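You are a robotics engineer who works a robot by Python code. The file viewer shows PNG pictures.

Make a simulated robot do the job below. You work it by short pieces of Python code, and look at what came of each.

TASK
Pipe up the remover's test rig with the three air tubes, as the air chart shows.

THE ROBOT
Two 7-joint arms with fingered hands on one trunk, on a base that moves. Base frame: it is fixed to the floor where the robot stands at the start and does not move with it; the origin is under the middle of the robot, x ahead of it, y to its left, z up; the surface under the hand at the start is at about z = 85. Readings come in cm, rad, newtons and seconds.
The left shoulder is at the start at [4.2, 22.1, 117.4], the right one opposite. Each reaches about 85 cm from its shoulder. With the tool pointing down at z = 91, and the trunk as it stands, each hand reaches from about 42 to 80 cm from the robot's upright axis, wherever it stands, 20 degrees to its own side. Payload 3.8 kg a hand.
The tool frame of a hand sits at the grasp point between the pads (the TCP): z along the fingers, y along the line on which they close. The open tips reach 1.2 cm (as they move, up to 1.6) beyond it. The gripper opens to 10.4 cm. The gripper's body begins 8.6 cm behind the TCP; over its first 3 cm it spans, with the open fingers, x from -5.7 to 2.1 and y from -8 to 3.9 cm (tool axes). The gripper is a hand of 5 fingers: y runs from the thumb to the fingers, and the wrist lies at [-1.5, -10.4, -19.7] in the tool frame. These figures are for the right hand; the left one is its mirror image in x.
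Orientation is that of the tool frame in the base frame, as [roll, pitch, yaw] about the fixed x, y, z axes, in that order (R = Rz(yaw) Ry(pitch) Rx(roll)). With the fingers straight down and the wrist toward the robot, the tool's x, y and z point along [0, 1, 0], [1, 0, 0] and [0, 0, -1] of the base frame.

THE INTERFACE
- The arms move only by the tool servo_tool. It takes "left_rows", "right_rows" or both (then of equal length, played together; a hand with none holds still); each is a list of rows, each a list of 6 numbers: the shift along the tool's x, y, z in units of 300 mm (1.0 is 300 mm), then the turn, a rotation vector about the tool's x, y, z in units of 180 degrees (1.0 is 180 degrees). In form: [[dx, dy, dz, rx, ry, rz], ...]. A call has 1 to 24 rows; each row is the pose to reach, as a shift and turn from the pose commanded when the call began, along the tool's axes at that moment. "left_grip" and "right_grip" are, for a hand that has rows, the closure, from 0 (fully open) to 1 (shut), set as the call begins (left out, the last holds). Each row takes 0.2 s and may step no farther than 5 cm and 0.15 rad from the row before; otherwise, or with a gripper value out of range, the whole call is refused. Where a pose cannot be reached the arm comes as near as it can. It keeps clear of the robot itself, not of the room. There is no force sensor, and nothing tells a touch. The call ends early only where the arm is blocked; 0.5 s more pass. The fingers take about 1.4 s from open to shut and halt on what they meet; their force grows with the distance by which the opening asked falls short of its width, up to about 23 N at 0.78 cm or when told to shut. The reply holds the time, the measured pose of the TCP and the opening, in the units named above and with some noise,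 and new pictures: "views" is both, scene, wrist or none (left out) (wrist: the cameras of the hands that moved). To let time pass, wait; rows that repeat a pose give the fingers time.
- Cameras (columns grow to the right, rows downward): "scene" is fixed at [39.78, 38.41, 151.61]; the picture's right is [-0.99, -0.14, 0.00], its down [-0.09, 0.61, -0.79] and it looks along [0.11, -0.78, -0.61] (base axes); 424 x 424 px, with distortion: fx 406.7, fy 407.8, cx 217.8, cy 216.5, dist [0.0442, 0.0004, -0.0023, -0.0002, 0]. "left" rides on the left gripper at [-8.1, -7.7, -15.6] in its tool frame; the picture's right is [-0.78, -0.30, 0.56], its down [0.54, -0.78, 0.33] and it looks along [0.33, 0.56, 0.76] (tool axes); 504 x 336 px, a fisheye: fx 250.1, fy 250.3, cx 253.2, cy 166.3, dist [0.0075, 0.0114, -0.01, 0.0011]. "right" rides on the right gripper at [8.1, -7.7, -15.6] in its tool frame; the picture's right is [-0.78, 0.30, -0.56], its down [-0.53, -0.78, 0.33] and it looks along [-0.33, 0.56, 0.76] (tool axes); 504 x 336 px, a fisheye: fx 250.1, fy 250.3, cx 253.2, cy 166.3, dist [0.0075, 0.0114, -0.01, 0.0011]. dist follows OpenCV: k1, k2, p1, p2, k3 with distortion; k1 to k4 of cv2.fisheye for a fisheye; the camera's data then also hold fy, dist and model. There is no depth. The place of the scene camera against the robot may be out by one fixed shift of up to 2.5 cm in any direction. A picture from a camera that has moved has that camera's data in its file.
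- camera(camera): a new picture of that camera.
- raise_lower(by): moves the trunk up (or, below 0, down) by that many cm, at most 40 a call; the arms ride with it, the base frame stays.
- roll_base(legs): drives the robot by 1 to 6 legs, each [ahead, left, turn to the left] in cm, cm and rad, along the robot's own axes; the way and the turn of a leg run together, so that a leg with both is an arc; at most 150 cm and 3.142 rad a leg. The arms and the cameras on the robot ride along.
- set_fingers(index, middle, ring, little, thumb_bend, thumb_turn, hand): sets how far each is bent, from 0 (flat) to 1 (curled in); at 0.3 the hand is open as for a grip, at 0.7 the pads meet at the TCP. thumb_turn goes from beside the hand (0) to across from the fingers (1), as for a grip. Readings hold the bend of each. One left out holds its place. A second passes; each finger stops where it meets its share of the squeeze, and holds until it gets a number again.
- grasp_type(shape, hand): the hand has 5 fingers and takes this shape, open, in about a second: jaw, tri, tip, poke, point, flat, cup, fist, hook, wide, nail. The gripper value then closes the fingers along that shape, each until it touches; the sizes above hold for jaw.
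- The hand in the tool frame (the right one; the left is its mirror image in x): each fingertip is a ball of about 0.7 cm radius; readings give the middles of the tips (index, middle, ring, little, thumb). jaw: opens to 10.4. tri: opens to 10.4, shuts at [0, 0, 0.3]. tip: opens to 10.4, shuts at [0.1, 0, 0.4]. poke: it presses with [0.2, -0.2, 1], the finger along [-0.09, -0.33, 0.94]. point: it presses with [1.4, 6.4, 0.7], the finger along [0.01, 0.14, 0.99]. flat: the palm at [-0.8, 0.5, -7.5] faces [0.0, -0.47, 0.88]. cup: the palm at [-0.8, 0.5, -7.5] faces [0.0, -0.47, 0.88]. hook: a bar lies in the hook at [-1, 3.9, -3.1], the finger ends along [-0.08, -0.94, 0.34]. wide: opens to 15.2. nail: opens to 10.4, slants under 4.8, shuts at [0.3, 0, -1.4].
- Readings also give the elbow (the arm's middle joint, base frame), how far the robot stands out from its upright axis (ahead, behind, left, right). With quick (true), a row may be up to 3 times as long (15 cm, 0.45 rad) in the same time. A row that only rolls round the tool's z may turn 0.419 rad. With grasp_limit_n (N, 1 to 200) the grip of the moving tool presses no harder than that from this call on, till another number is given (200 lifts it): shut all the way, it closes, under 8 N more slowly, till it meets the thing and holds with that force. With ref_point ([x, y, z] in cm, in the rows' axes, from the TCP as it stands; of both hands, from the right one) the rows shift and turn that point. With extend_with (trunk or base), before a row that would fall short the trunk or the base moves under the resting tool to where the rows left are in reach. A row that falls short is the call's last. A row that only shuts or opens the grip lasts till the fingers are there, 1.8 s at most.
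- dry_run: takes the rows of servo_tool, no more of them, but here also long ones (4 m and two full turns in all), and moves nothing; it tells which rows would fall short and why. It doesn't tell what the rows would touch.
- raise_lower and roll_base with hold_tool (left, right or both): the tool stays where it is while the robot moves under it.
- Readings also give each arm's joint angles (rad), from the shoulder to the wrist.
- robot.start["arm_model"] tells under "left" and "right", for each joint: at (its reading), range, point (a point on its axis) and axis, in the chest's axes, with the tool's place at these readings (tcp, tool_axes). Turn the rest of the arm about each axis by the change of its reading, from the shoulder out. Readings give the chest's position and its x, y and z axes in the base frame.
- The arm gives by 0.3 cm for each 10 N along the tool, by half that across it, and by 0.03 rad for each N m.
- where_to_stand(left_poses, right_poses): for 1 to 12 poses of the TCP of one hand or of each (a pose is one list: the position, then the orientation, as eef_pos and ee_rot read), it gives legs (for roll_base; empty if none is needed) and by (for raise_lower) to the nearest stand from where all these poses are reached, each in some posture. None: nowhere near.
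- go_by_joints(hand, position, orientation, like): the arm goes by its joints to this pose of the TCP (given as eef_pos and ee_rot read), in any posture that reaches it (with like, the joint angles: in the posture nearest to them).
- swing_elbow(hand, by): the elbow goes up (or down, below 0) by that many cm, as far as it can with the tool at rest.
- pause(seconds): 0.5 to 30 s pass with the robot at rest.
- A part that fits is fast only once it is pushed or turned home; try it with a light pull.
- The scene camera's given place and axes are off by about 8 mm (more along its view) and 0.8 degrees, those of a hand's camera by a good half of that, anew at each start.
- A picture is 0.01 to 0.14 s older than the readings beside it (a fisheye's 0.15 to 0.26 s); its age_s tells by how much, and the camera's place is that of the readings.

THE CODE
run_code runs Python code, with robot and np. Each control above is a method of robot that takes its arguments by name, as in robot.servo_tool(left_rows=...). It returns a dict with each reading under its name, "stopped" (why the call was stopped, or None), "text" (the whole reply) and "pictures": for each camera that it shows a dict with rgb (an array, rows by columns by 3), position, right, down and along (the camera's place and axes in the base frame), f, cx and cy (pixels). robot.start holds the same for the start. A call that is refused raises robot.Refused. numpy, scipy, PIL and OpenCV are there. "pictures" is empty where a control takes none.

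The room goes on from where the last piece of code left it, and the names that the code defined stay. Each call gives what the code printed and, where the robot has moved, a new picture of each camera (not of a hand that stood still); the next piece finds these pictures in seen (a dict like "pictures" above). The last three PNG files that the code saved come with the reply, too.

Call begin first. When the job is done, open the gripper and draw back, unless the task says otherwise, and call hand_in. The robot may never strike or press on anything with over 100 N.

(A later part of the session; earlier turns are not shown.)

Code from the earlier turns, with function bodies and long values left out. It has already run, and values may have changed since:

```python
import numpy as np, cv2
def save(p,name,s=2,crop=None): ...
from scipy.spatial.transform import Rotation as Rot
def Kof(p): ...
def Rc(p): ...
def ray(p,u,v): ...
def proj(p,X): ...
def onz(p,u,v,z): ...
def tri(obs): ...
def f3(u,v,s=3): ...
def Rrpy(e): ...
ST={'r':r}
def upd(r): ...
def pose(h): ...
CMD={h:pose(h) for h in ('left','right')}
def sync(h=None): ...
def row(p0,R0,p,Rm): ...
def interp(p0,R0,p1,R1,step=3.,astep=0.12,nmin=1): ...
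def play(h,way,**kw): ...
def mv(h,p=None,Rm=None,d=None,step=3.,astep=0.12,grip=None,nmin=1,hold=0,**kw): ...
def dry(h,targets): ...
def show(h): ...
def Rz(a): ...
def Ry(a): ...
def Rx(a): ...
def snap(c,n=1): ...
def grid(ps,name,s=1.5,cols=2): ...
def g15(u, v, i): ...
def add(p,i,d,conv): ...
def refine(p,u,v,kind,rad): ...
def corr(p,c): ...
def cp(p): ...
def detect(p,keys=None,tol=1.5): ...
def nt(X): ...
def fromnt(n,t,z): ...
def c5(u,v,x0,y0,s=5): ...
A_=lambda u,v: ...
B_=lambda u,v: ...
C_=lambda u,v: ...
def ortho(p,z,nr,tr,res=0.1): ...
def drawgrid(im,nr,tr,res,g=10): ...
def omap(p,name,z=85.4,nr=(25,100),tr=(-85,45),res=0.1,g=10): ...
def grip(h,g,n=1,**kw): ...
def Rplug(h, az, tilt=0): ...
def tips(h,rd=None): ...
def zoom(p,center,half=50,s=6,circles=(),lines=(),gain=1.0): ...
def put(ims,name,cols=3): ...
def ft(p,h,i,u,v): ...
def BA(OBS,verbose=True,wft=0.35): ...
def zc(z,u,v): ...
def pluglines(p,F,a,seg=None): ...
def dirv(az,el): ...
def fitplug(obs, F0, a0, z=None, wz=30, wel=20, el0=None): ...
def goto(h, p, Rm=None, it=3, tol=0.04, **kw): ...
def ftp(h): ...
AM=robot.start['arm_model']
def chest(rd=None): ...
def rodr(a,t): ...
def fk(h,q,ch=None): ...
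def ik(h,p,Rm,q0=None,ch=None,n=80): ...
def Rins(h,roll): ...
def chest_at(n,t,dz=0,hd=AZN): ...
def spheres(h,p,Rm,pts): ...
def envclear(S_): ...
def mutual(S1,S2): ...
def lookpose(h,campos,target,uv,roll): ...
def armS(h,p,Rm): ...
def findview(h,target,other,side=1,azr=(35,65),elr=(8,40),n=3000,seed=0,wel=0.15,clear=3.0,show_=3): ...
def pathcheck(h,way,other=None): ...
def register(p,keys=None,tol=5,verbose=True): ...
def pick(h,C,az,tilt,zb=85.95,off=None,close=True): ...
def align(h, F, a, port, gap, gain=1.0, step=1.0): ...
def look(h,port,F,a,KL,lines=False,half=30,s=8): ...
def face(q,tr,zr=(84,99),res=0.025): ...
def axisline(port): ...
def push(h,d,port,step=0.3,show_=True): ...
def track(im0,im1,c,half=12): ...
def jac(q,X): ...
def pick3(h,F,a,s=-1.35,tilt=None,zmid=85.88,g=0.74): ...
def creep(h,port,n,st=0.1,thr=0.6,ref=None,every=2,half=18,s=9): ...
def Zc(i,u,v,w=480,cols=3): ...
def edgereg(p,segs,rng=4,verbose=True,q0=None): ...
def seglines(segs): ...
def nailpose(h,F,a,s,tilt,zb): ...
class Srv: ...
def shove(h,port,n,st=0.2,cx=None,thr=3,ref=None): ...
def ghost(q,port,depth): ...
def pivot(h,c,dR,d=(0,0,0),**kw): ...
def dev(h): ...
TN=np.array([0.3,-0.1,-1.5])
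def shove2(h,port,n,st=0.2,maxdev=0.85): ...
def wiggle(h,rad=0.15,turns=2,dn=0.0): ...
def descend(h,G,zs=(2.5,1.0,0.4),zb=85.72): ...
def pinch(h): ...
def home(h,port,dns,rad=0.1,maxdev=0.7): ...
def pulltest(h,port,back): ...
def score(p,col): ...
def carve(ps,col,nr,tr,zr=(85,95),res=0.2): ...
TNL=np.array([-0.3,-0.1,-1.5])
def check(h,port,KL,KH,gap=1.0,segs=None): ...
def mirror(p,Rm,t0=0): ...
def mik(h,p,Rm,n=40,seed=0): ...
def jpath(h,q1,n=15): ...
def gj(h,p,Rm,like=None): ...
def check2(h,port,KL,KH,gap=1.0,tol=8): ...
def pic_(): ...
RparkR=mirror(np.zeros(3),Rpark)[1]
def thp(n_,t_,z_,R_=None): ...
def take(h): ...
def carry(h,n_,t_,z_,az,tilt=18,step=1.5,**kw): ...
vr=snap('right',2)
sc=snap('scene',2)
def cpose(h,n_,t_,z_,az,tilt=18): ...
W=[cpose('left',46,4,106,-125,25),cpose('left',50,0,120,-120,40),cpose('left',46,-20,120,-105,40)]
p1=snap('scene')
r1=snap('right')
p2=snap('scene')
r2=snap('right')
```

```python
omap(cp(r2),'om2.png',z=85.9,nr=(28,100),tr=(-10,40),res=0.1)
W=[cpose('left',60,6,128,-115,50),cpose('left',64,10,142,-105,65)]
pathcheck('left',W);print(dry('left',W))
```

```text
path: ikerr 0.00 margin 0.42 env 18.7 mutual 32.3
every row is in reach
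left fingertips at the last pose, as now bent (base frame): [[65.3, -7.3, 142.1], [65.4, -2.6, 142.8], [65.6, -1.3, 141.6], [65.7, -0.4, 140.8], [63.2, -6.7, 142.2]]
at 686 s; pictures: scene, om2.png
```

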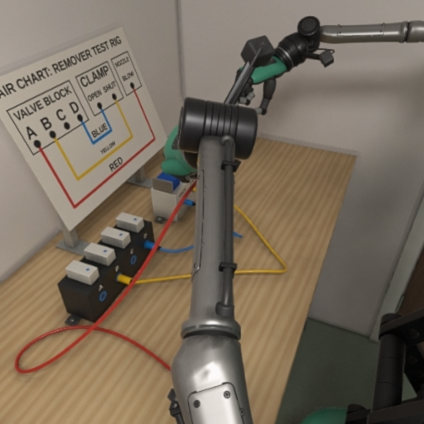

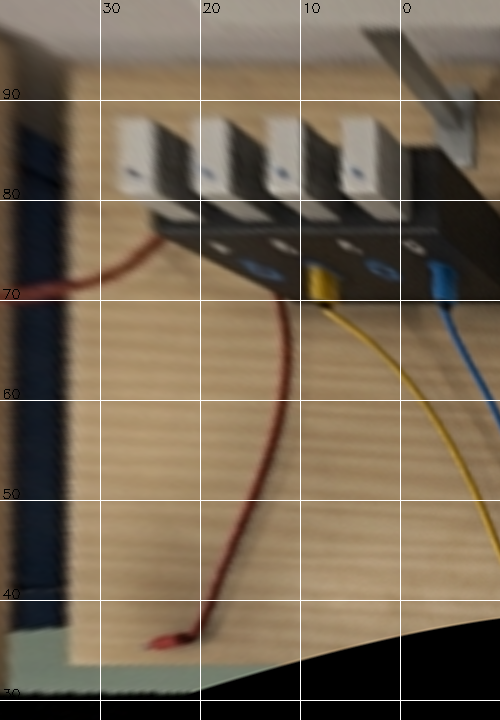

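```python
W=[cpose('left',61,8,126,-115,48),cpose('left',72,16,134,-105,60),cpose('left',74,16,152,-100,80)]
pathcheck('left',W);print(dry('left',W))
ims=[]
for w in W:
    r=mv('left',*w,step=2,astep=0.08,hold=3);ims+=[snap('scene')];ims2=snap('right');ftp('left')
    if r.get('bad'): break
grid(ims,'a.png',1.3,3);save(ims2,'b.png',2);show('left')
```

```text
path: ikerr 0.00 margin 0.42 env 16.4 mutual 32.7
every row is in reach
left fingertips at the last pose, as now bent (base frame): [[76.6, -4.0, 152.2], [76.3, 0.8, 151.7], [76.2, 1.7, 150.1], [76.3, 2.4, 149.1], [74.4, -3.5, 152.2]]
w 0.6 tips [-0.41  0.94 -1.4   0.79 -0.21 -5.91 -0.46 -1.3  -1.51] bend [0.75, 1.0, 1.0, 1.0, 0.5, 1.0]
w 0.58 tips [-0.5   0.89 -1.31  0.79 -0.21 -5.91 -0.4  -1.33 -1.51] bend [0.75, 1.0, 1.0, 1.0, 0.5, 1.0]
w 0.57 tips [-0.5   0.89 -1.31  0.79 -0.21 -5.91 -0.25 -1.33 -1.44] bend [0.75, 1.0, 1.0, 1.0, 0.5, 1.0]
left pos [ 75.47  -5.2  151.3 ] err [ 0.   -0.04 -0.14] rot err [ 0.05 -0.14  0.24] w 0.57 q [1.618, 0.555, -0.696, 0.951, 1.731, -1.025, 0.904] elbow [44.05, 25.25, 133.43]
at 694 s; pictures: scene, left, a.png, b.png
```

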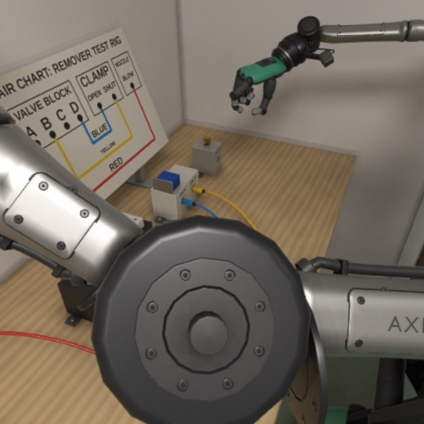

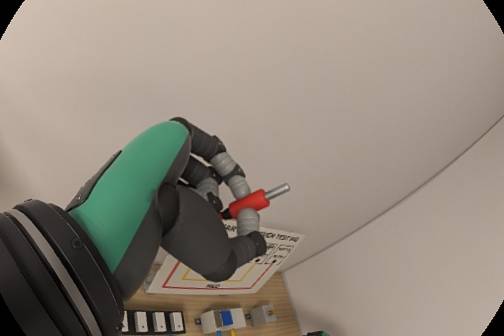

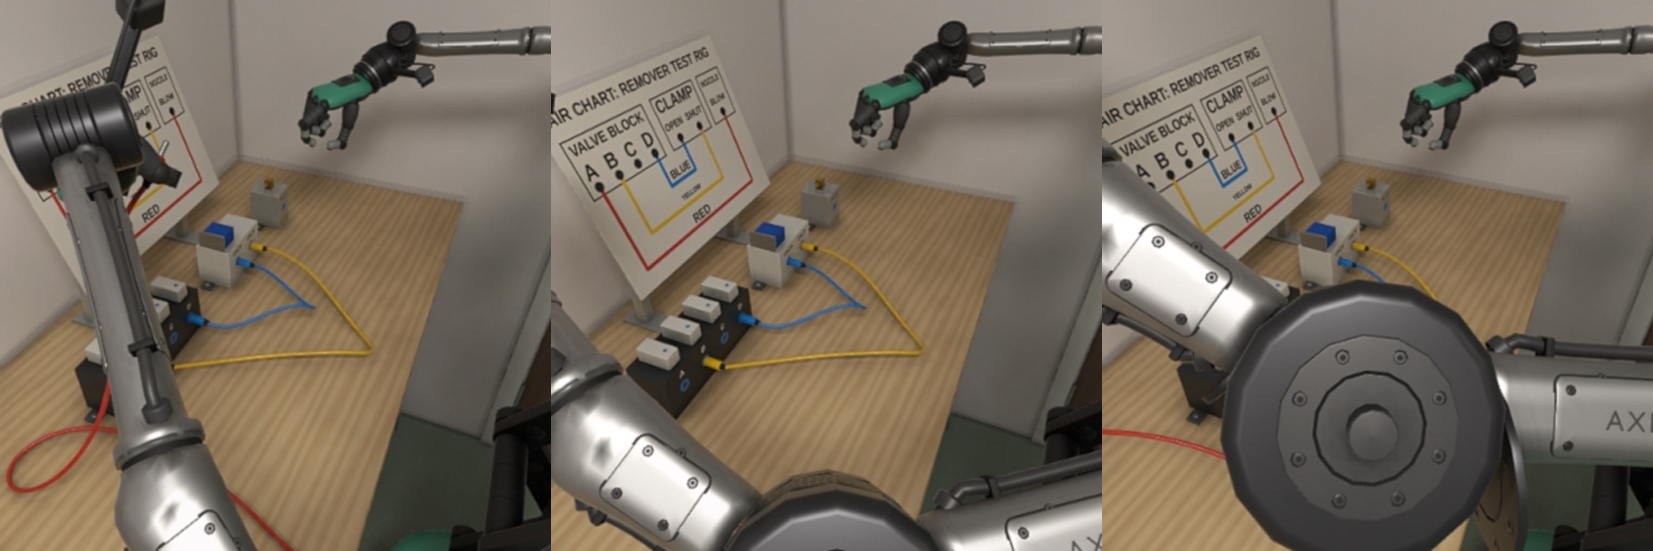

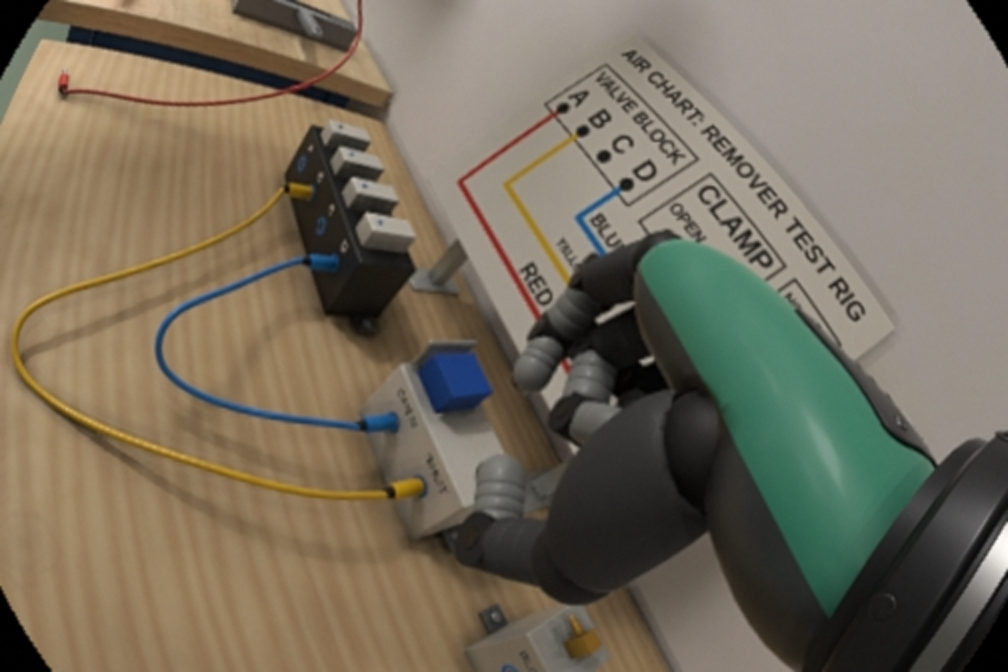

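```python
print(ST['r'].keys());print({k:ST['r'][k] for k in ST['r'] if 'stand' in k or 'out' in k or 'base' in k or 'chest' in k})
# left arm poses relative to the base (as if the base stayed here)
LW=[cpose('left',70,4,156,-100,80),cpose('left',60,-8,140,-100,65),cpose('left',54,-18,120,-90,42),cpose('left',50,-19,100,-70,22),cpose('left',50,-19,86,-62,18)]
q=np.array(ST['r']['left_joint angles']);LS=[];p0,R0=CMD['left']
for p1,R1 in LW:
    for p,Rm in interp(p0,R0,p1,R1,4,0.2):
        q,e,mg,pts=ik('left',p,Rm,q,n=20);LS.append(spheres('left',p,Rm,pts))
    p0,R0=p1,R1;print(nt(p1),'%.2f %.2f'%(e,mg),q)
LS=np.vstack(LS)
rng=np.random.default_rng(1);q0=np.array(ST['r']['right_joint angles']);rg=np.array(AM['right']['range']);best=[]
for i in range(20000):
    q=np.array([rng.uniform(-0.9,1.6),rng.uniform(0.05,0.6),rng.uniform(-0.8,0.8),rng.uniform(1.2,2.3),q0[4]+rng.normal()*0.6,q0[5]+rng.normal()*0.5,q0[6]+rng.normal()*0.6])
    if (q<rg[:,0]+0.2).any() or (q>rg[:,1]-0.2).any(): continue
    P,Rr_,pts,_=fk('right',q);S_=spheres('right',P,Rr_,pts);c=nt(S_[:,:3])
    if (c[:,1]-S_[:,3]).min()<-43 or (c[:,1]+S_[:,3]).max()>-12 or envclear(S_)<6 or (c[:,0]-S_[:,3]).min()<-20: continue
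    best.append((mutual(S_,LS),q,nt(P),P,Rr_))
best.sort(key=lambda b:-b[0])
for b in best[:4]+[b for b in best if b[2][2]>100][:6]: print('%.1f'%b[0],b[1],b[2])
```

```text
dict_keys(['stopped', 'text', 'time', 'left_eef_pos', 'left_ee_rot', 'left_grip_width', 'left_shape', 'left_bend', 'left_fingertips', 'left_joint angles', 'left_elbow', 'right_eef_pos', 'right_ee_rot', 'right_grip_width', 'right_shape', 'right_bend', 'right_fingertips', 'right_joint angles', 'right_elbow', "left joints allow a turn about the tool's z of", 'trunk travel left (down, up)', 'robot x, y, heading', 'stands out', 'chest position', 'chest axes', 'pictures'])
{"left joints allow a turn about the tool's z of": [1.047, -0.698], 'stands out': [70.8, 39.3, 43.0, 56.2], 'chest position': [5.74, -1.47, 130.22], 'chest axes': [[0.964, -0.2652, -0.0198], [0.2652, 0.9642, -0.0002], [0.0192, -0.0051, 0.9998]]}
[ 70.22   2.59 155.44] 0.00 0.83 [ 1.67  0.43 -0.74  1.15  1.48 -0.97  1.28]
[ 60.21  -9.22 139.09] 0.00 0.73 [ 1.47  0.5  -0.96  1.79  1.05 -1.02  1.77]
[ 54.3  -18.73 118.68] 0.00 0.57 [ 1.32  0.16 -1.28  1.83  0.54 -1.42  2.05]
[ 50.24 -19.17  98.5 ] 0.00 0.25 [ 0.98 -0.15 -1.46  1.46  0.2  -1.74  2.18]
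[ 50.19 -19.06  84.48] 0.00 0.06 [ 0.67 -0.34 -1.37  0.96 -0.13 -1.52  2.2 ]
24.8 [-0.89  0.43 -0.19  1.56  1.44 -0.19 -2.16] [ 13.34 -25.35  61.92]
24.6 [-0.86  0.54 -0.4   1.4   2.12 -0.34 -1.25] [  2.52 -15.75  63.25]
24.5 [-0.85  0.07  0.38  1.3   2.02 -0.96 -1.42] [ 12.42 -24.37  67.6 ]
24.3 [-0.82  0.28 -0.31  1.2   2.57 -0.19 -1.49] [  3.02 -14.26  58.4 ]
9.4 [ 0.48  0.47  0.31  2.25  2.52  0.03 -1.43] [ 48.34 -31.18 157.47]
9.3 [ 1.56  0.49  0.14  1.94  2.57 -1.15 -1.66] [ 17.79 -15.42 167.87]
9.3 [ 1.54  0.52 -0.09  1.64  1.89 -0.81 -1.22] [ 45.89 -16.25 175.68]
9.0 [ 1.58  0.47  0.17  2.18  1.93 -0.71 -0.73] [ 15.23 -14.01 172.8 ]
9.0 [ 1.55  0.51 -0.12  1.71  1.8  -0.4  -1.34] [ 42.71 -19.12 182.34]
8.8 [ 1.5   0.5   0.05  1.75  2.38 -1.71 -0.67] [ 30.33 -16.06 155.84]
at 694 s; pictures: none, as the robot has not moved
```

```python
def jp2(h,qa,qb,n=7):
    o='left' if h=='right' else 'right';P,Ro,pts,_=fk(o,ST['r'][o+'_joint angles']);oth=spheres(o,P,Ro,pts)
    for s in np.linspace(0,1,n):
        q=np.array(qa)+(np.array(qb)-qa)*s;P,Rr_,pts,_=fk(h,q);S_=spheres(h,P,Rr_,pts);c=nt(S_[:,:3])
        print('%.2f'%s,nt(P),'elb',nt(pts[3]),'env %.1f mut %.1f tmin %.1f tmax %.1f'%(envclear(S_),mutual(S_,oth),(c[:,1]-S_[:,3]).min(),(c[:,1]+S_[:,3])[:8].max()))
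qa=np.array(ST['r']['right_joint angles']);qm=np.array([-0.2,0.9,-0.3,2.2,2.2,-0.6,-1.2]);qt=np.array([-0.85,0.25,0.05,1.9,2.0,-0.6,-1.2])
jp2('right',qa,qm);print();jp2('right',qm,qt)
print(mutual(spheres('right',*fk('right',qt)[:3]),LS))
```

```text
0.00 [ 58.08 -35.73 110.29] elb [ 15.86 -50.72 128.55] env 14.5 mut 49.7 tmin -57.2 tmax -32.6
0.17 [ 56.28 -27.41 106.6 ] elb [ 17.54 -50.06 126.12] env 12.9 mut 49.4 tmin -56.6 tmax -24.5
0.33 [ 53.14 -19.8  103.94] elb [ 18.2  -49.22 122.95] env 13.0 mut 49.1 tmin -55.7 tmax -17.3
0.50 [ 49.35 -13.43 102.68] elb [ 17.61 -48.21 119.43] env 13.7 mut 47.4 tmin -54.7 tmax -11.2
0.67 [ 45.64  -8.66 102.74] elb [ 15.7  -47.06 116.01] env 13.7 mut 42.6 tmin -53.6 tmax -6.5
0.83 [ 42.54  -5.71 103.74] elb [ 12.52 -45.78 113.12] env 14.6 mut 39.0 tmin -52.3 tmax -3.6
1.00 [ 40.26  -4.62 105.07] elb [  8.29 -44.38 111.18] env 15.6 mut 36.9 tmin -50.9 tmax -2.6

0.00 [ 40.26  -4.62 105.07] elb [  8.29 -44.38 111.18] env 15.6 mut 36.9 tmin -50.9 tmax -2.6
0.17 [ 40.74  -5.47 102.29] elb [  5.59 -42.31 109.35] env 12.5 mut 39.4 tmin -48.8 tmax -3.5
0.33 [40.66 -6.7  98.93] elb [  2.58 -40.03 108.12] env 8.9 mut 42.1 tmin -46.5 tmax -4.7
0.50 [39.79 -8.23 95.07] elb [ -0.62 -37.57 107.52] env 4.9 mut 44.8 tmin -44.1 tmax -6.2
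0.67 [ 37.94 -10.    90.82] elb [ -3.87 -34.94 107.6 ] env 0.6 mut 46.0 tmin -41.4 tmax -8.0
0.83 [ 34.92 -11.86  86.38] elb [ -7.03 -32.17 108.33] env -3.8 mut 45.3 tmin -38.7 tmax -9.8
1.00 [ 30.62 -13.71  82.  ] elb [ -9.97 -29.3  109.68] env -2.3 mut 44.5 tmin -35.8 tmax -11.6
7.031903682045485
at 694 s; pictures: none, as the robot has not moved
```

```python
qt=np.array([-0.85,0.3,0.05,1.55,2.0,-0.3,-1.3])
def pscore(qs):
    e=[];tm=[];tx=[];zs=[]
    for a_,b_ in zip(qs[:-1],qs[1:]):
        for s in np.linspace(0,1,9):
            q=a_+(b_-a_)*s;P,Rr_,pts,_=fk('right',q);S_=spheres('right',P,Rr_,pts);c=nt(S_[:,:3]);e.append(envclear(S_))
            body=(np.hypot(np.maximum(abs(c[:9,0]-4)-12,0),np.maximum(abs(c[:9,1])-15,0))-S_[:9,3]).min();tx.append(body)
    return min(min(e),min(tx))
best=[]
for i in range(500):
    qm=np.array([rng.uniform(-1,0.3),rng.uniform(0.4,1.6),rng.uniform(-1.2,0.6),rng.uniform(1.5,2.3),2.1,rng.uniform(-0.9,0.3),-1.2])
    best.append((pscore([qa,qm,qt]),qm))
best.sort(key=lambda b:-b[0]);qm=best[0][1];print(best[0]);jp2('right',qa,qm);print();jp2('right',qm,qt);print(mutual(spheres('right',*fk('right',qt)[:3]),LS))
```

```text
(np.float64(0.3515662272697666), array([-0.95,  0.67,  0.04,  2.05,  2.1 , -0.86, -1.2 ]))
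0.00 [ 58.08 -35.73 110.29] elb [ 15.86 -50.72 128.55] env 14.5 mut 49.7 tmin -57.2 tmax -32.6
0.17 [ 54.19 -26.56 102.62] elb [ 17.8  -49.72 124.6 ] env 11.3 mut 49.3 tmin -56.2 tmax -23.7
0.33 [ 48.1  -18.75  96.82] elb [ 17.22 -48.36 119.51] env 7.9 mut 48.9 tmin -54.9 tmax -16.3
0.50 [ 41.33 -13.14  93.25] elb [ 13.73 -46.68 114.71] env 4.2 mut 48.6 tmin -53.2 tmax -10.9
0.67 [ 34.9  -10.22  91.2 ] elb [  7.7  -44.74 111.66] env 1.7 mut 47.1 tmin -51.2 tmax -8.1
0.83 [ 28.86 -10.14  89.66] elb [  0.14 -42.56 111.51] env -0.0 mut 47.2 tmin -49.1 tmax -8.1
1.00 [ 22.35 -12.72  88.15] elb [ -7.5  -40.17 114.83] env 3.9 mut 48.0 tmin -46.7 tmax -10.7

0.00 [ 22.35 -12.72  88.15] elb [ -7.5  -40.17 114.83] env 3.9 mut 48.0 tmin -46.7 tmax -10.7
0.17 [ 23.96 -14.91  84.32] elb [ -8.11 -38.73 113.92] env 2.3 mut 47.6 tmin -45.2 tmax -12.8
0.33 [ 24.88 -17.28  80.49] elb [ -8.62 -37.23 113.04] env 2.0 mut 47.1 tmin -43.7 tmax -15.2
0.50 [ 25.06 -19.67  76.68] elb [ -9.03 -35.67 112.2 ] env 2.3 mut 46.6 tmin -42.2 tmax -17.5
0.67 [ 24.47 -21.94  72.95] elb [ -9.34 -34.06 111.4 ] env 3.3 mut 46.1 tmin -40.6 tmax -19.7
0.83 [ 23.13 -23.94  69.33] elb [ -9.56 -32.4  110.64] env 4.9 mut 45.6 tmin -39.8 tmax -20.6
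1.00 [ 21.1  -25.55  65.9 ] elb [ -9.67 -30.71 109.94] env 7.0 mut 45.0 tmin -39.0 tmax -20.1
21.881654338598423
at 694 s; pictures: none, as the robot has not moved
```

```python
def pathinfo(h,way):
    q=np.array(ST['r'][h+'_joint angles']);p0,R0=CMD[h]
    for p1,R1 in way:
        o=[]
        for p,Rm in interp(p0,R0,np.array(p1,float),R1,4,0.2):
            q,e,mg,pts=ik(h,p,Rm,q,n=20);S_=spheres(h,p,Rm,pts);c=nt(S_[:,:3]);o.append((-e,mg,envclear(S_),(c[:,1]-S_[:,3]).min()))
        print(nt(p1),np.min(o,0).round(2),'end tmin %.1f'%o[-1][3],q,'elb',nt(pts[3]));p0,R0=np.array(p1,float),R1
    return S_
Pt,Rt_,_,_=fk('right',qt);print(nt(Rt_.T),nt(RparkR.T))
Rmid=Rot.from_matrix([RparkR,Rt_]).mean().as_matrix()
W=[(fromnt(36,-36,100),Rmid),(fromnt(24,-36,92),Rmid),(fromnt(20,-32,76),Rt_),(fromnt(19,-27,66),Rt_)]
S_=pathinfo('right',W);print(mutual(S_,LS));print(dry('right',W))
```

```text
[[ 0.15  0.89  0.43]
 [ 0.99 -0.17  0.  ]
 [ 0.07  0.42 -0.9 ]] [[-0.77  0.64  0.  ]
 [ 0.6   0.72  0.34]
 [ 0.22  0.26 -0.94]]
[ 36. -36. 100.] [ -0.     0.27  11.14 -57.9 ] end tmin -53.9 [ 1.49  2.18 -2.01  2.24  2.25 -0.47 -0.9 ] elb [ -4.99 -47.42 130.44]
[ 24. -36.  92.] [ -0.     0.07   7.23 -52.47] end tmin -52.5 [ 1.58  2.5  -2.37  2.19  2.34 -0.58 -1.43] elb [-12.5  -41.1  128.35]
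[ 20. -32.  76.] [-26.43   0.     5.85 -51.07] end tmin -50.8 [ 1.86  2.57 -2.57  2.    2.04 -0.25 -1.05] elb [-12.42 -39.17 121.43]
[ 19. -27.  66.] [-50.24   0.     8.46 -51.87] end tmin -51.9 [ 2.    2.57 -2.57  1.94  2.1  -0.15 -1.32] elb [-11.06 -39.18 118.57]
23.63409317046522
every row is in reach
right fingertips at the last pose, as now bent (base frame): [[13.1, -32.2, 67.5], [9.9, -33.4, 70.0], [8.9, -34.9, 70.0], [8.3, -36.0, 70.2], [9.4, -30.5, 67.5]]
at 694 s; pictures: scene
```

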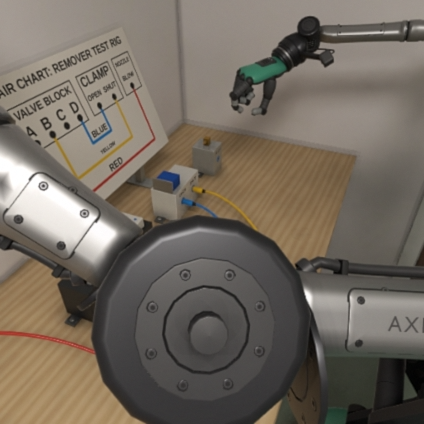

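```python
upd(robot.swing_elbow(hand='right',by=-12));show('right')
for w in W:
    r=mv('right',*w,step=3.5);show('right');print(ST['r']['stands out'])
    if r.get('bad'): break
show('left');ftp('left');print(ST['r']['chest position'])
```

```text
right pos [ 46.8  -49.77 110.14] err [0.12 0.04 0.14] rot err [ 0.18 -0.05 -0.04] w 2.56 q [0.321, 1.026, 0.01, 1.588, 1.782, -1.218, -0.885] elbow [4.18, -50.01, 116.51]
right pos [ 25.64 -43.91 100.35] err [0.21 0.19 0.35] rot err [-0.08 -0.11  0.06] w 2.56 q [-0.796, 0.496, 0.831, 2.264, 1.567, -1.134, -0.562] elbow [-16.49, -34.56, 111.74]
[70.9, 39.3, 42.9, 52.8]
right pos [ 14.11 -40.77  92.19] err [0.27 0.22 0.19] rot err [ 0.05 -0.21  0.15] w 2.56 q [-0.981, 0.096, 0.862, 2.215, 1.646, -1.215, -1.065] elbow [-20.21, -22.7, 112.89]
[70.8, 39.3, 42.9, 52.8]
right pos [ 11.2  -36.05  76.38] err [0.18 0.04 0.38] rot err [ 0.29  0.11 -0.15] w 2.56 q [-0.967, -0.033, 0.557, 1.92, 1.429, -0.81, -0.88] elbow [-18.64, -18.46, 111.88]
[70.8, 39.3, 42.9, 45.1]
right pos [ 11.57 -30.87  66.19] err [0.22 0.13 0.19] rot err [ 0.16  0.1  -0.07] w 2.56 q [-0.855, 0.063, 0.304, 1.564, 1.688, -0.55, -1.215] elbow [-17.12, -21.03, 108.96]
[70.8, 39.3, 42.9, 39.4]
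left pos [ 75.46  -5.2  151.26] err [-0.01 -0.04 -0.18] rot err [ 0.05 -0.14  0.24] w 0.6 q [1.641, 0.553, -0.716, 0.937, 1.745, -1.025, 0.902] elbow [44.05, 25.25, 133.43]
w 0.6 tips [-0.5   0.89 -1.31  0.79 -0.21 -5.91 -0.29 -1.26 -1.55] bend [0.75, 1.0, 1.0, 1.0, 0.5, 1.0]
[5.76, -1.55, 129.83]
at 703 s; pictures: scene, right
```

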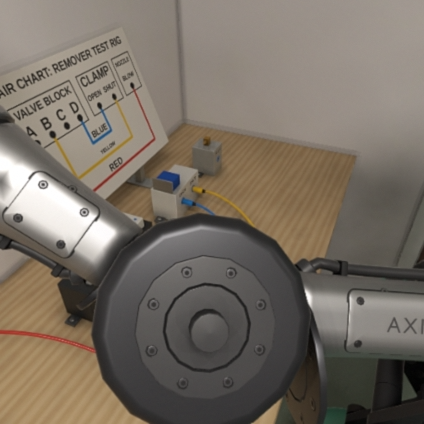

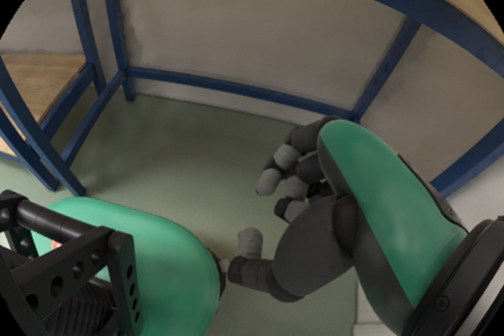

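```python
mv('left',*cpose('left',68,4,154,-100,78),step=2,astep=0.08,hold=1);p1=snap('scene')
r=upd(robot.roll_base(legs=[[0,-13,0]]));print(r['stopped'],r['robot x, y, heading']);sync();p2=snap('scene');ftp('left')
grid([p1,p2],'a.png',1.7,2)
```

```text
None [4.62, -14.79, -0.278]
w 0.6 tips [-0.41  0.9  -1.41  0.79 -0.21 -5.91 -0.29 -1.26 -1.55] bend [0.75, 1.0, 1.0, 1.0, 0.5, 1.0]
at 709 s; pictures: scene, right, left, a.png
```

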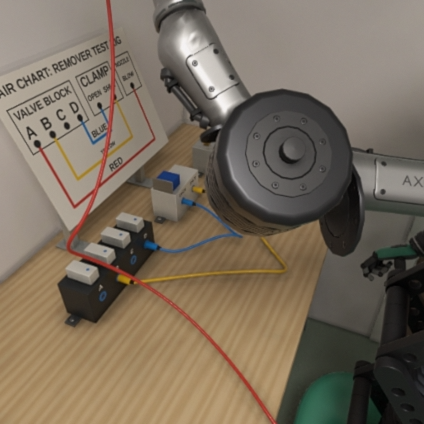

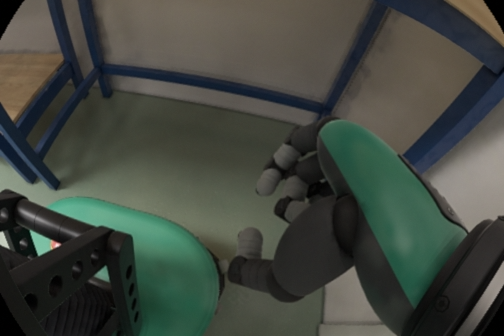

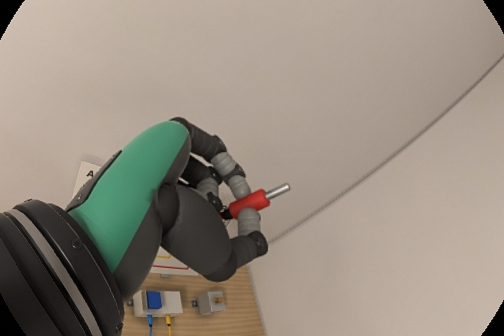

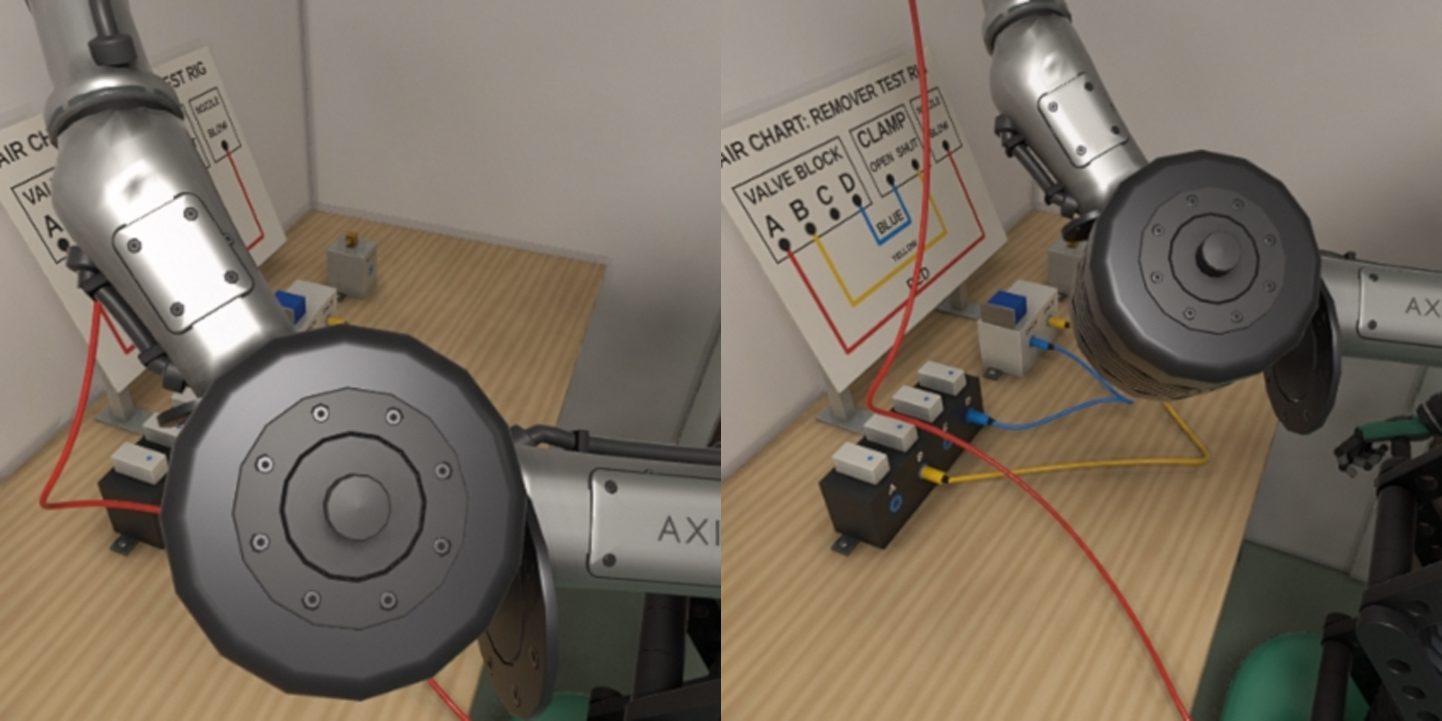

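```python
r=upd(robot.roll_base(legs=[[0.2,-13,0.014]]));print(r['stopped'],r['robot x, y, heading'],nt([*r['robot x, y, heading'][:2],0]));sync();p2=snap('scene',2);ftp('left');print(nt(CMD['left'][0]))
save(p2,'a.png',2.2)
```

```text
None [1.17, -27.53, -0.259] [  8.27 -26.28   0.  ]
w 0.6 tips [-0.41  0.9  -1.41  0.79 -0.21 -5.91 -0.29 -1.26 -1.55] bend [0.75, 1.0, 1.0, 1.0, 0.5, 1.0]
[ 68.3  -22.67 153.19]
at 715 s; pictures: scene, right, left, a.png
```

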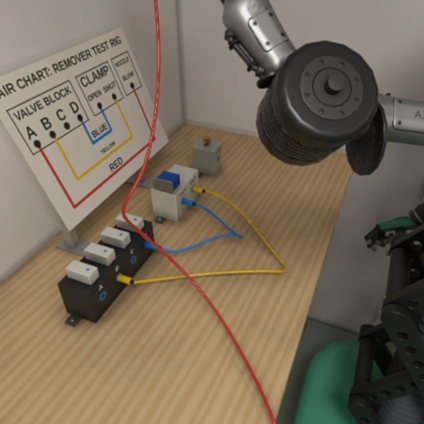

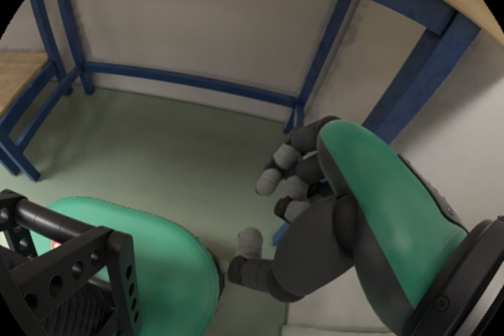

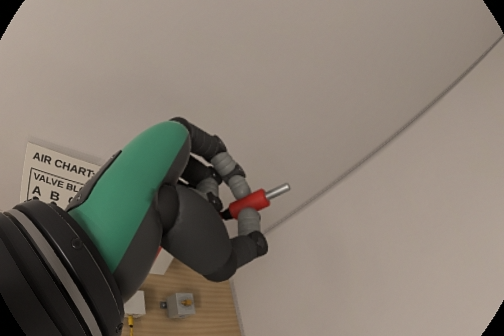

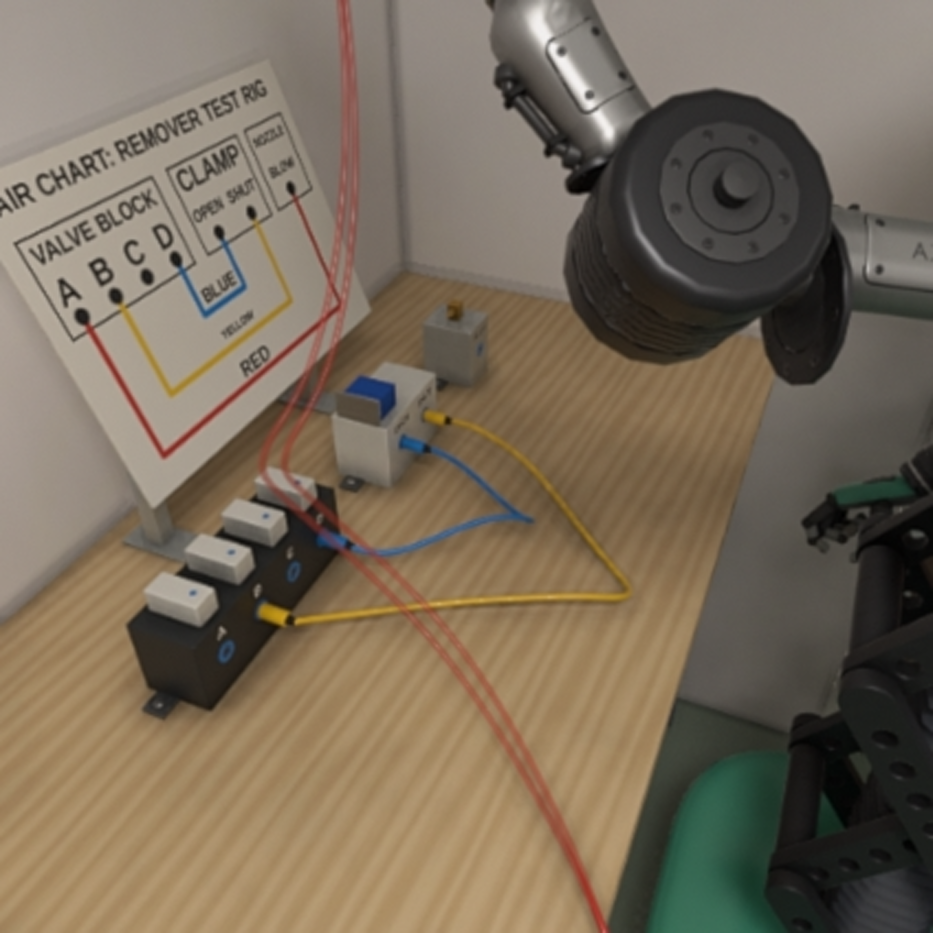

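```python
upd(robot.pause(seconds=2))
W=[cpose('left',68,-34,152,-100,76),cpose('left',66,-44,146,-100,70)]
pathinfo('left',W);print(dry('left',W));ims=[snap('scene')]
for w in W:
    r=mv('left',*w,step=1.2,astep=0.08,hold=5);ims+=[snap('scene')];ftp('left')
    if r.get('bad'): break
grid(ims,'a.png',1.3,3)
```

```text
[ 68.22 -35.37 151.35] [ -0.     0.69  27.11 -37.2 ] end tmin -37.2 [ 1.71  0.29 -0.94  1.23  1.3  -0.86  1.53] elb [ 38.11   2.31 134.83]
[ 66.21 -45.29 145.21] [ -0.     0.52  26.66 -47.16] end tmin -47.2 [ 1.7   0.12 -1.08  1.22  1.11 -0.85  1.71] elb [ 38.8   -2.88 134.54]
every row is in reach
left fingertips at the last pose, as now bent (base frame): [[53.3, -60.0, 146.1], [53.0, -55.2, 146.5], [53.0, -54.1, 145.1], [53.1, -53.2, 144.2], [51.2, -59.5, 146.0]]
w 0.61 tips [-0.41  0.9  -1.41  0.86 -0.28 -5.89 -0.29 -1.26 -1.55] bend [0.75, 1.0, 1.0, 1.0, 0.5, 1.0]
w 0.61 tips [-0.41  0.9  -1.41  0.86 -0.28 -5.89 -0.29 -1.26 -1.55] bend [0.75, 1.0, 1.0, 1.0, 0.5, 1.0]
at 726 s; pictures: scene, left, a.png
```

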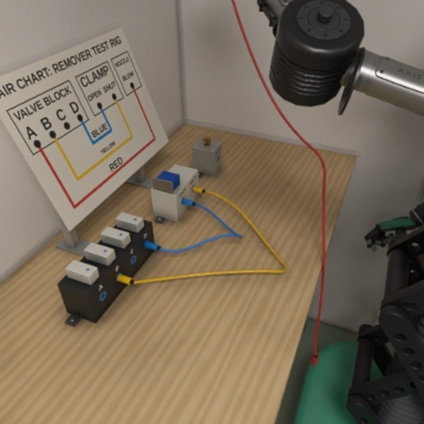

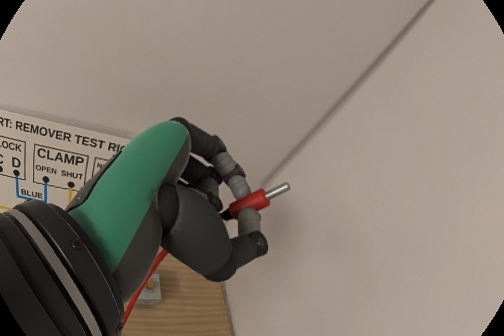

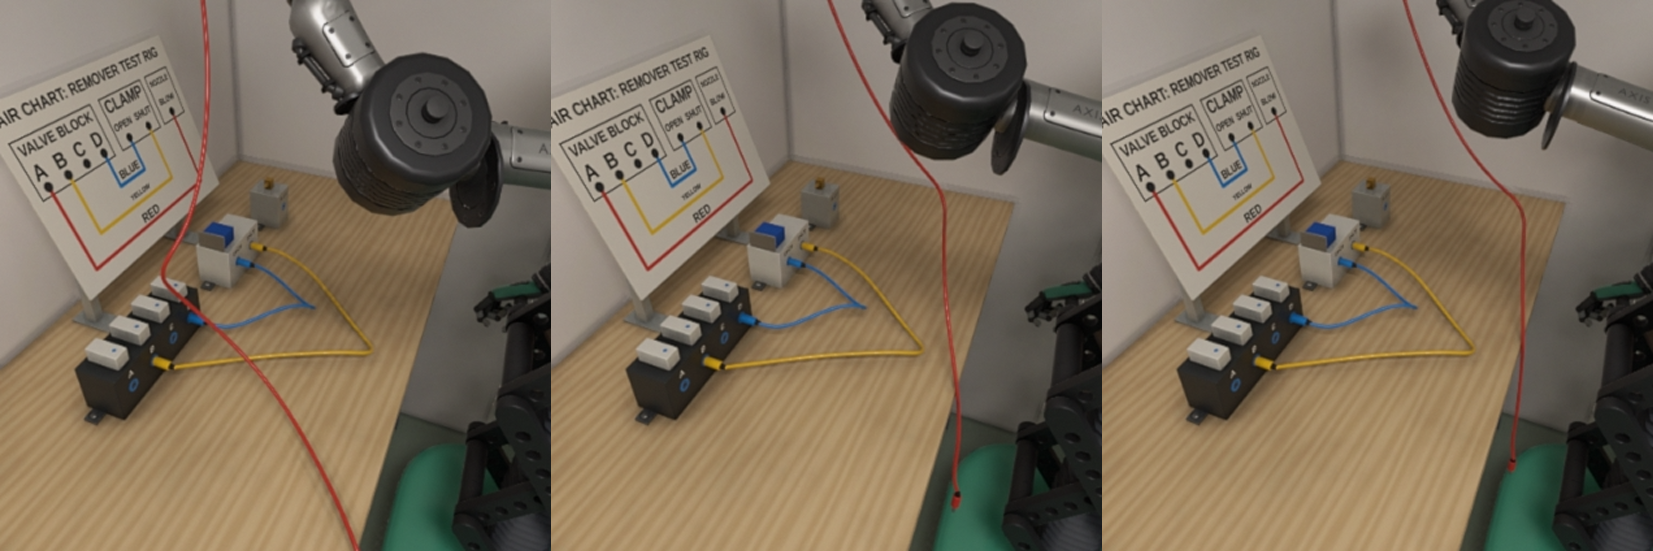

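```python
print(ST['r'].get('trunk travel left (down, up)'))
W=[cpose('left',60,-44,160,-100,85),cpose('left',56,-42,174,-100,100),cpose('left',54,-40,186,-100,110)]
pathinfo('left',W);print(dry('left',W))
```

```text
[-36.5, 9.2]
[ 60.23 -45.45 159.57] [ -0.     0.5   26.74 -47.26] end tmin -47.3 [ 1.88  0.1  -0.97  1.24  1.09 -0.85  1.96] elb [ 37.59  -3.41 138.98]
[ 56.23 -43.51 173.97] [ -0.     0.4   27.23 -46.77] end tmin -45.3 [ 2.06  0.   -0.82  1.04  1.06 -0.81  2.08] elb [ 35.15  -5.89 144.06]
[ 54.23 -41.5  186.23] [ -0.     0.17  29.16 -44.84] end tmin -43.4 [ 2.44 -0.23 -0.69  0.34  1.3  -0.68  1.8 ] elb [ 26.92 -12.27 151.6 ]
every row is in reach
left fingertips at the last pose, as now bent (base frame): [[42.7, -53.0, 186.1], [42.2, -49.1, 183.5], [42.1, -49.1, 181.7], [42.0, -48.9, 180.5], [40.6, -52.6, 186.0]]
at 727 s; pictures: scene
```

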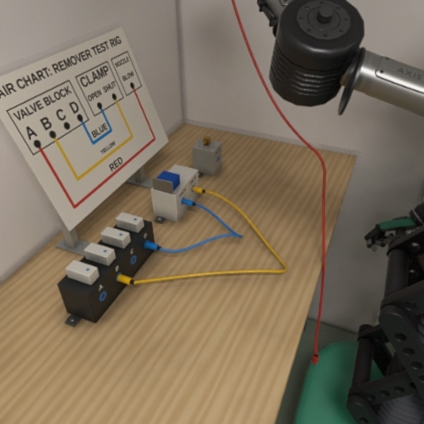

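```python
ims=[]
for w in W[:2]:
    r=mv('left',*w,step=1.2,astep=0.05,hold=6);ims+=[snap('scene')];ftp('left')
    if r.get('bad'): break
upd(robot.pause(seconds=2));ims+=[snap('scene')]
grid(ims,'a.png',1.3,3);show('left')
```

```text
w 0.61 tips [-0.41  0.9  -1.41  0.86 -0.28 -5.89 -0.29 -1.26 -1.55] bend [0.75, 1.0, 1.0, 1.0, 0.5, 1.0]
w 0.66 tips [-0.41  0.9  -1.41  0.86 -0.28 -5.89 -0.27 -1.44 -1.38] bend [0.75, 1.0, 1.0, 1.0, 0.5, 1.0]
left pos [ 42.98 -56.58 174.  ] err [-0.05  0.03  0.03] rot err [-0.04  0.16 -0.11] w 0.66 q [2.073, 0.019, -0.855, 1.047, 1.084, -0.791, 2.098] elbow [32.23, -14.27, 144.94]
at 739 s; pictures: scene, left, a.png
```

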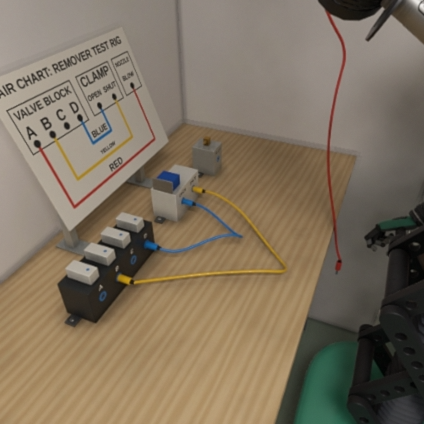

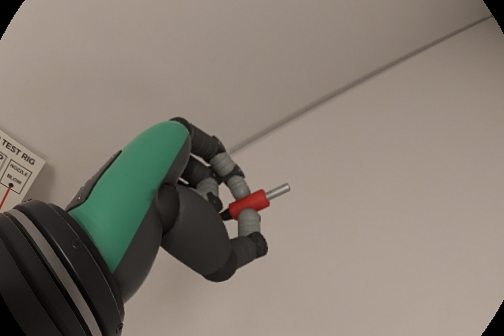

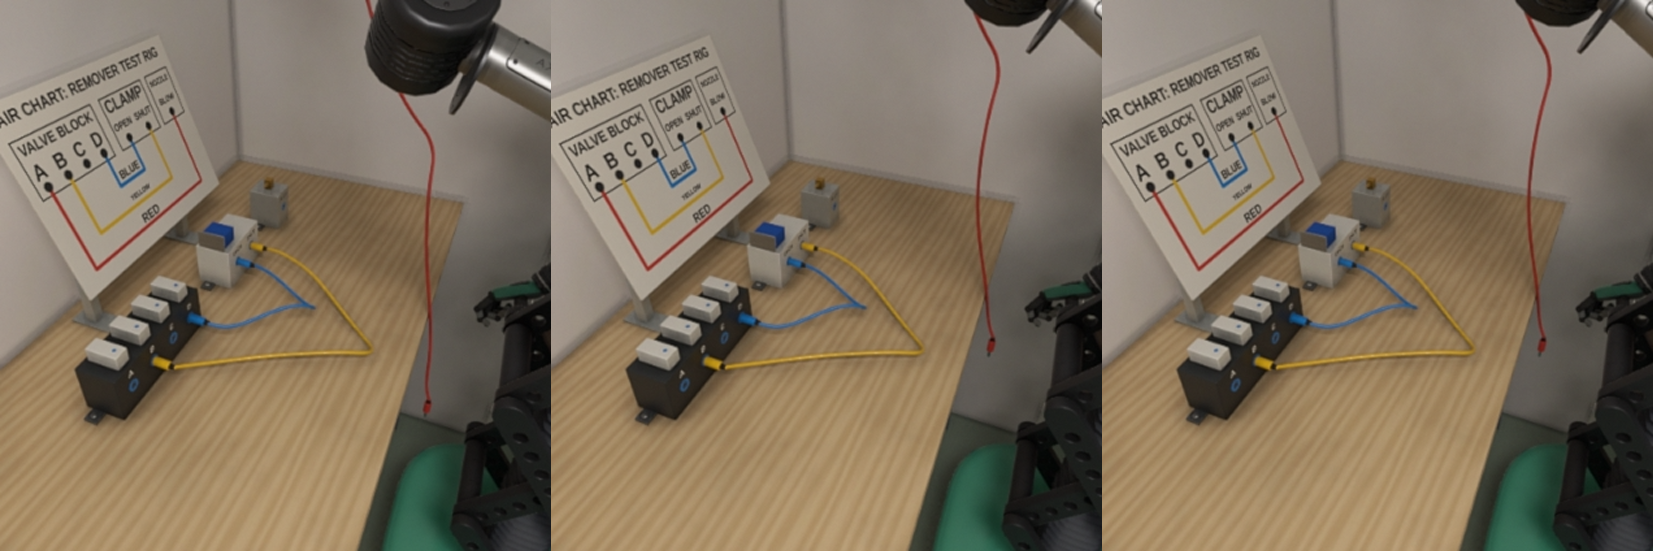

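```python
r=upd(robot.raise_lower(by=8));print(r['stopped'],r['chest position']);sync();ims=[snap('scene')];ftp('left')
w=cpose('left',52,-44,191,-100,106);pathinfo('left',[w])
r=mv('left',*w,step=0.8,astep=0.05,hold=6);ims+=[snap('scene')];ftp('left')
upd(robot.pause(seconds=3));ims+=[snap('scene')]
grid(ims,'a.png',1.3,3);show('left')
```

```text
None [-1.52, -26.52, 137.47]
w 0.66 tips [-0.41  0.9  -1.41  0.86 -0.28 -5.89 -0.29 -1.31 -1.47] bend [0.75, 1.0, 1.0, 1.0, 0.5, 1.0]
[ 52.23 -45.51 191.13] [ -0.     0.16  26.65 -47.35] end tmin -47.4 [ 2.28 -0.24 -0.61  0.6   1.01 -0.78  1.97] elb [ 29.04 -12.32 157.5 ]
w 0.6 tips [-0.41  0.9  -1.41  0.86 -0.28 -5.89 -0.29 -1.31 -1.47] bend [0.75, 1.0, 1.0, 1.0, 0.5, 1.0]
left pos [ 38.37 -57.61 191.03] err [-0.27 -0.11 -0.1 ] rot err [-0.02  0.37  0.43] w 0.6 q [2.283, -0.229, -0.644, 0.613, 1.021, -0.778, 2.007] elbow [24.86, -19.33, 157.86]
at 752 s; pictures: scene, right, left, a.png
```

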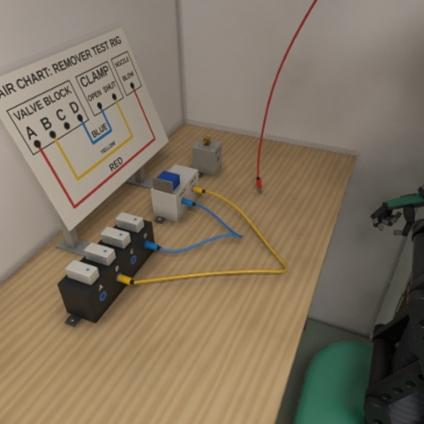

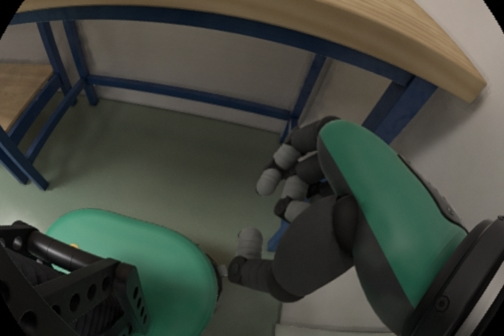

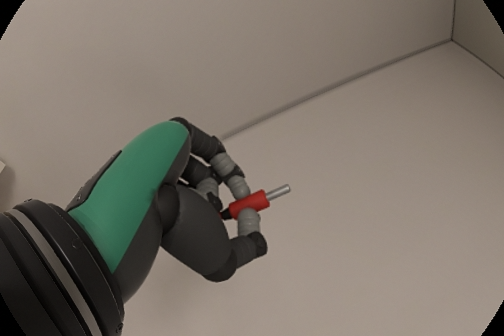

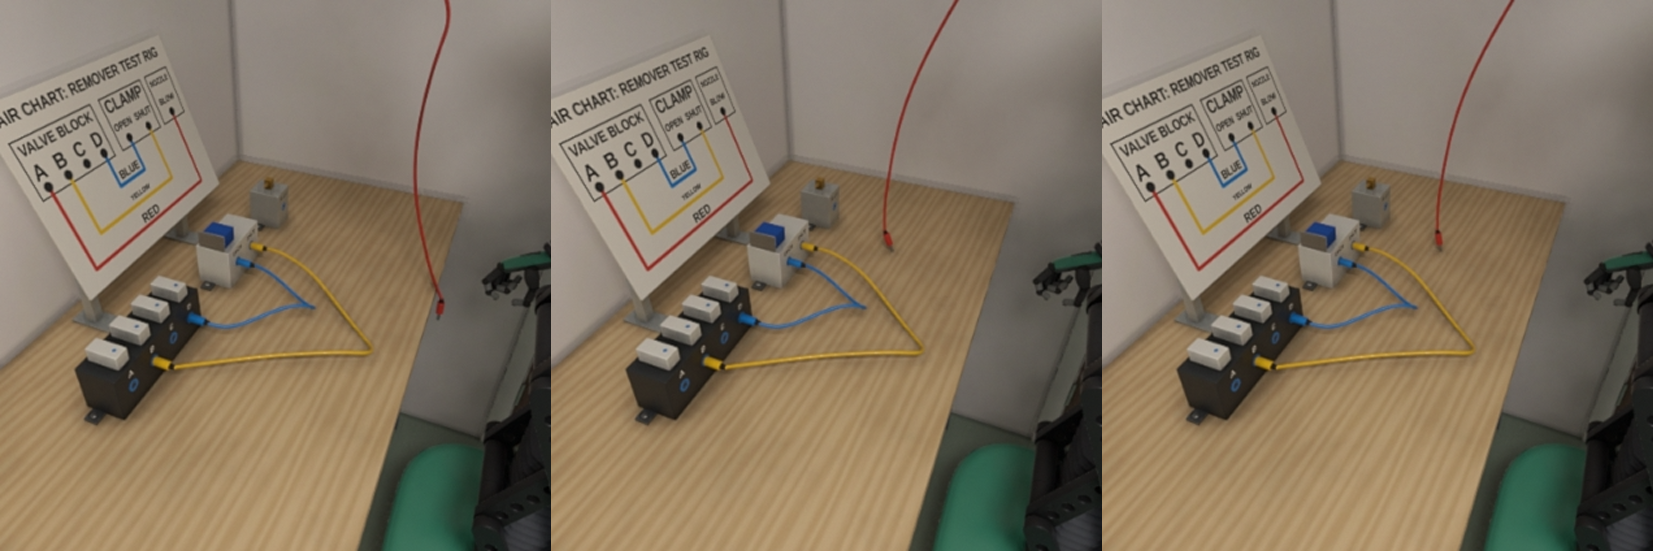

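```python
ims=[]
for i in range(3):
    p=snap('scene',1);ims.append(zoom(p,(260,190),30,8,gain=1.3));upd(robot.pause(seconds=0.7))
put(ims,'a.png')
for z in (85.2,88,91,94): print(z,nt(onz(cp(p),261,193,z)))
```

```text
85.2 [ 54.69 -43.04  85.2 ]
88 [ 53.61 -39.1   88.  ]
91 [ 52.45 -34.89  91.  ]
94 [ 51.29 -30.68  94.  ]
at 754 s; pictures: scene, a.png
```

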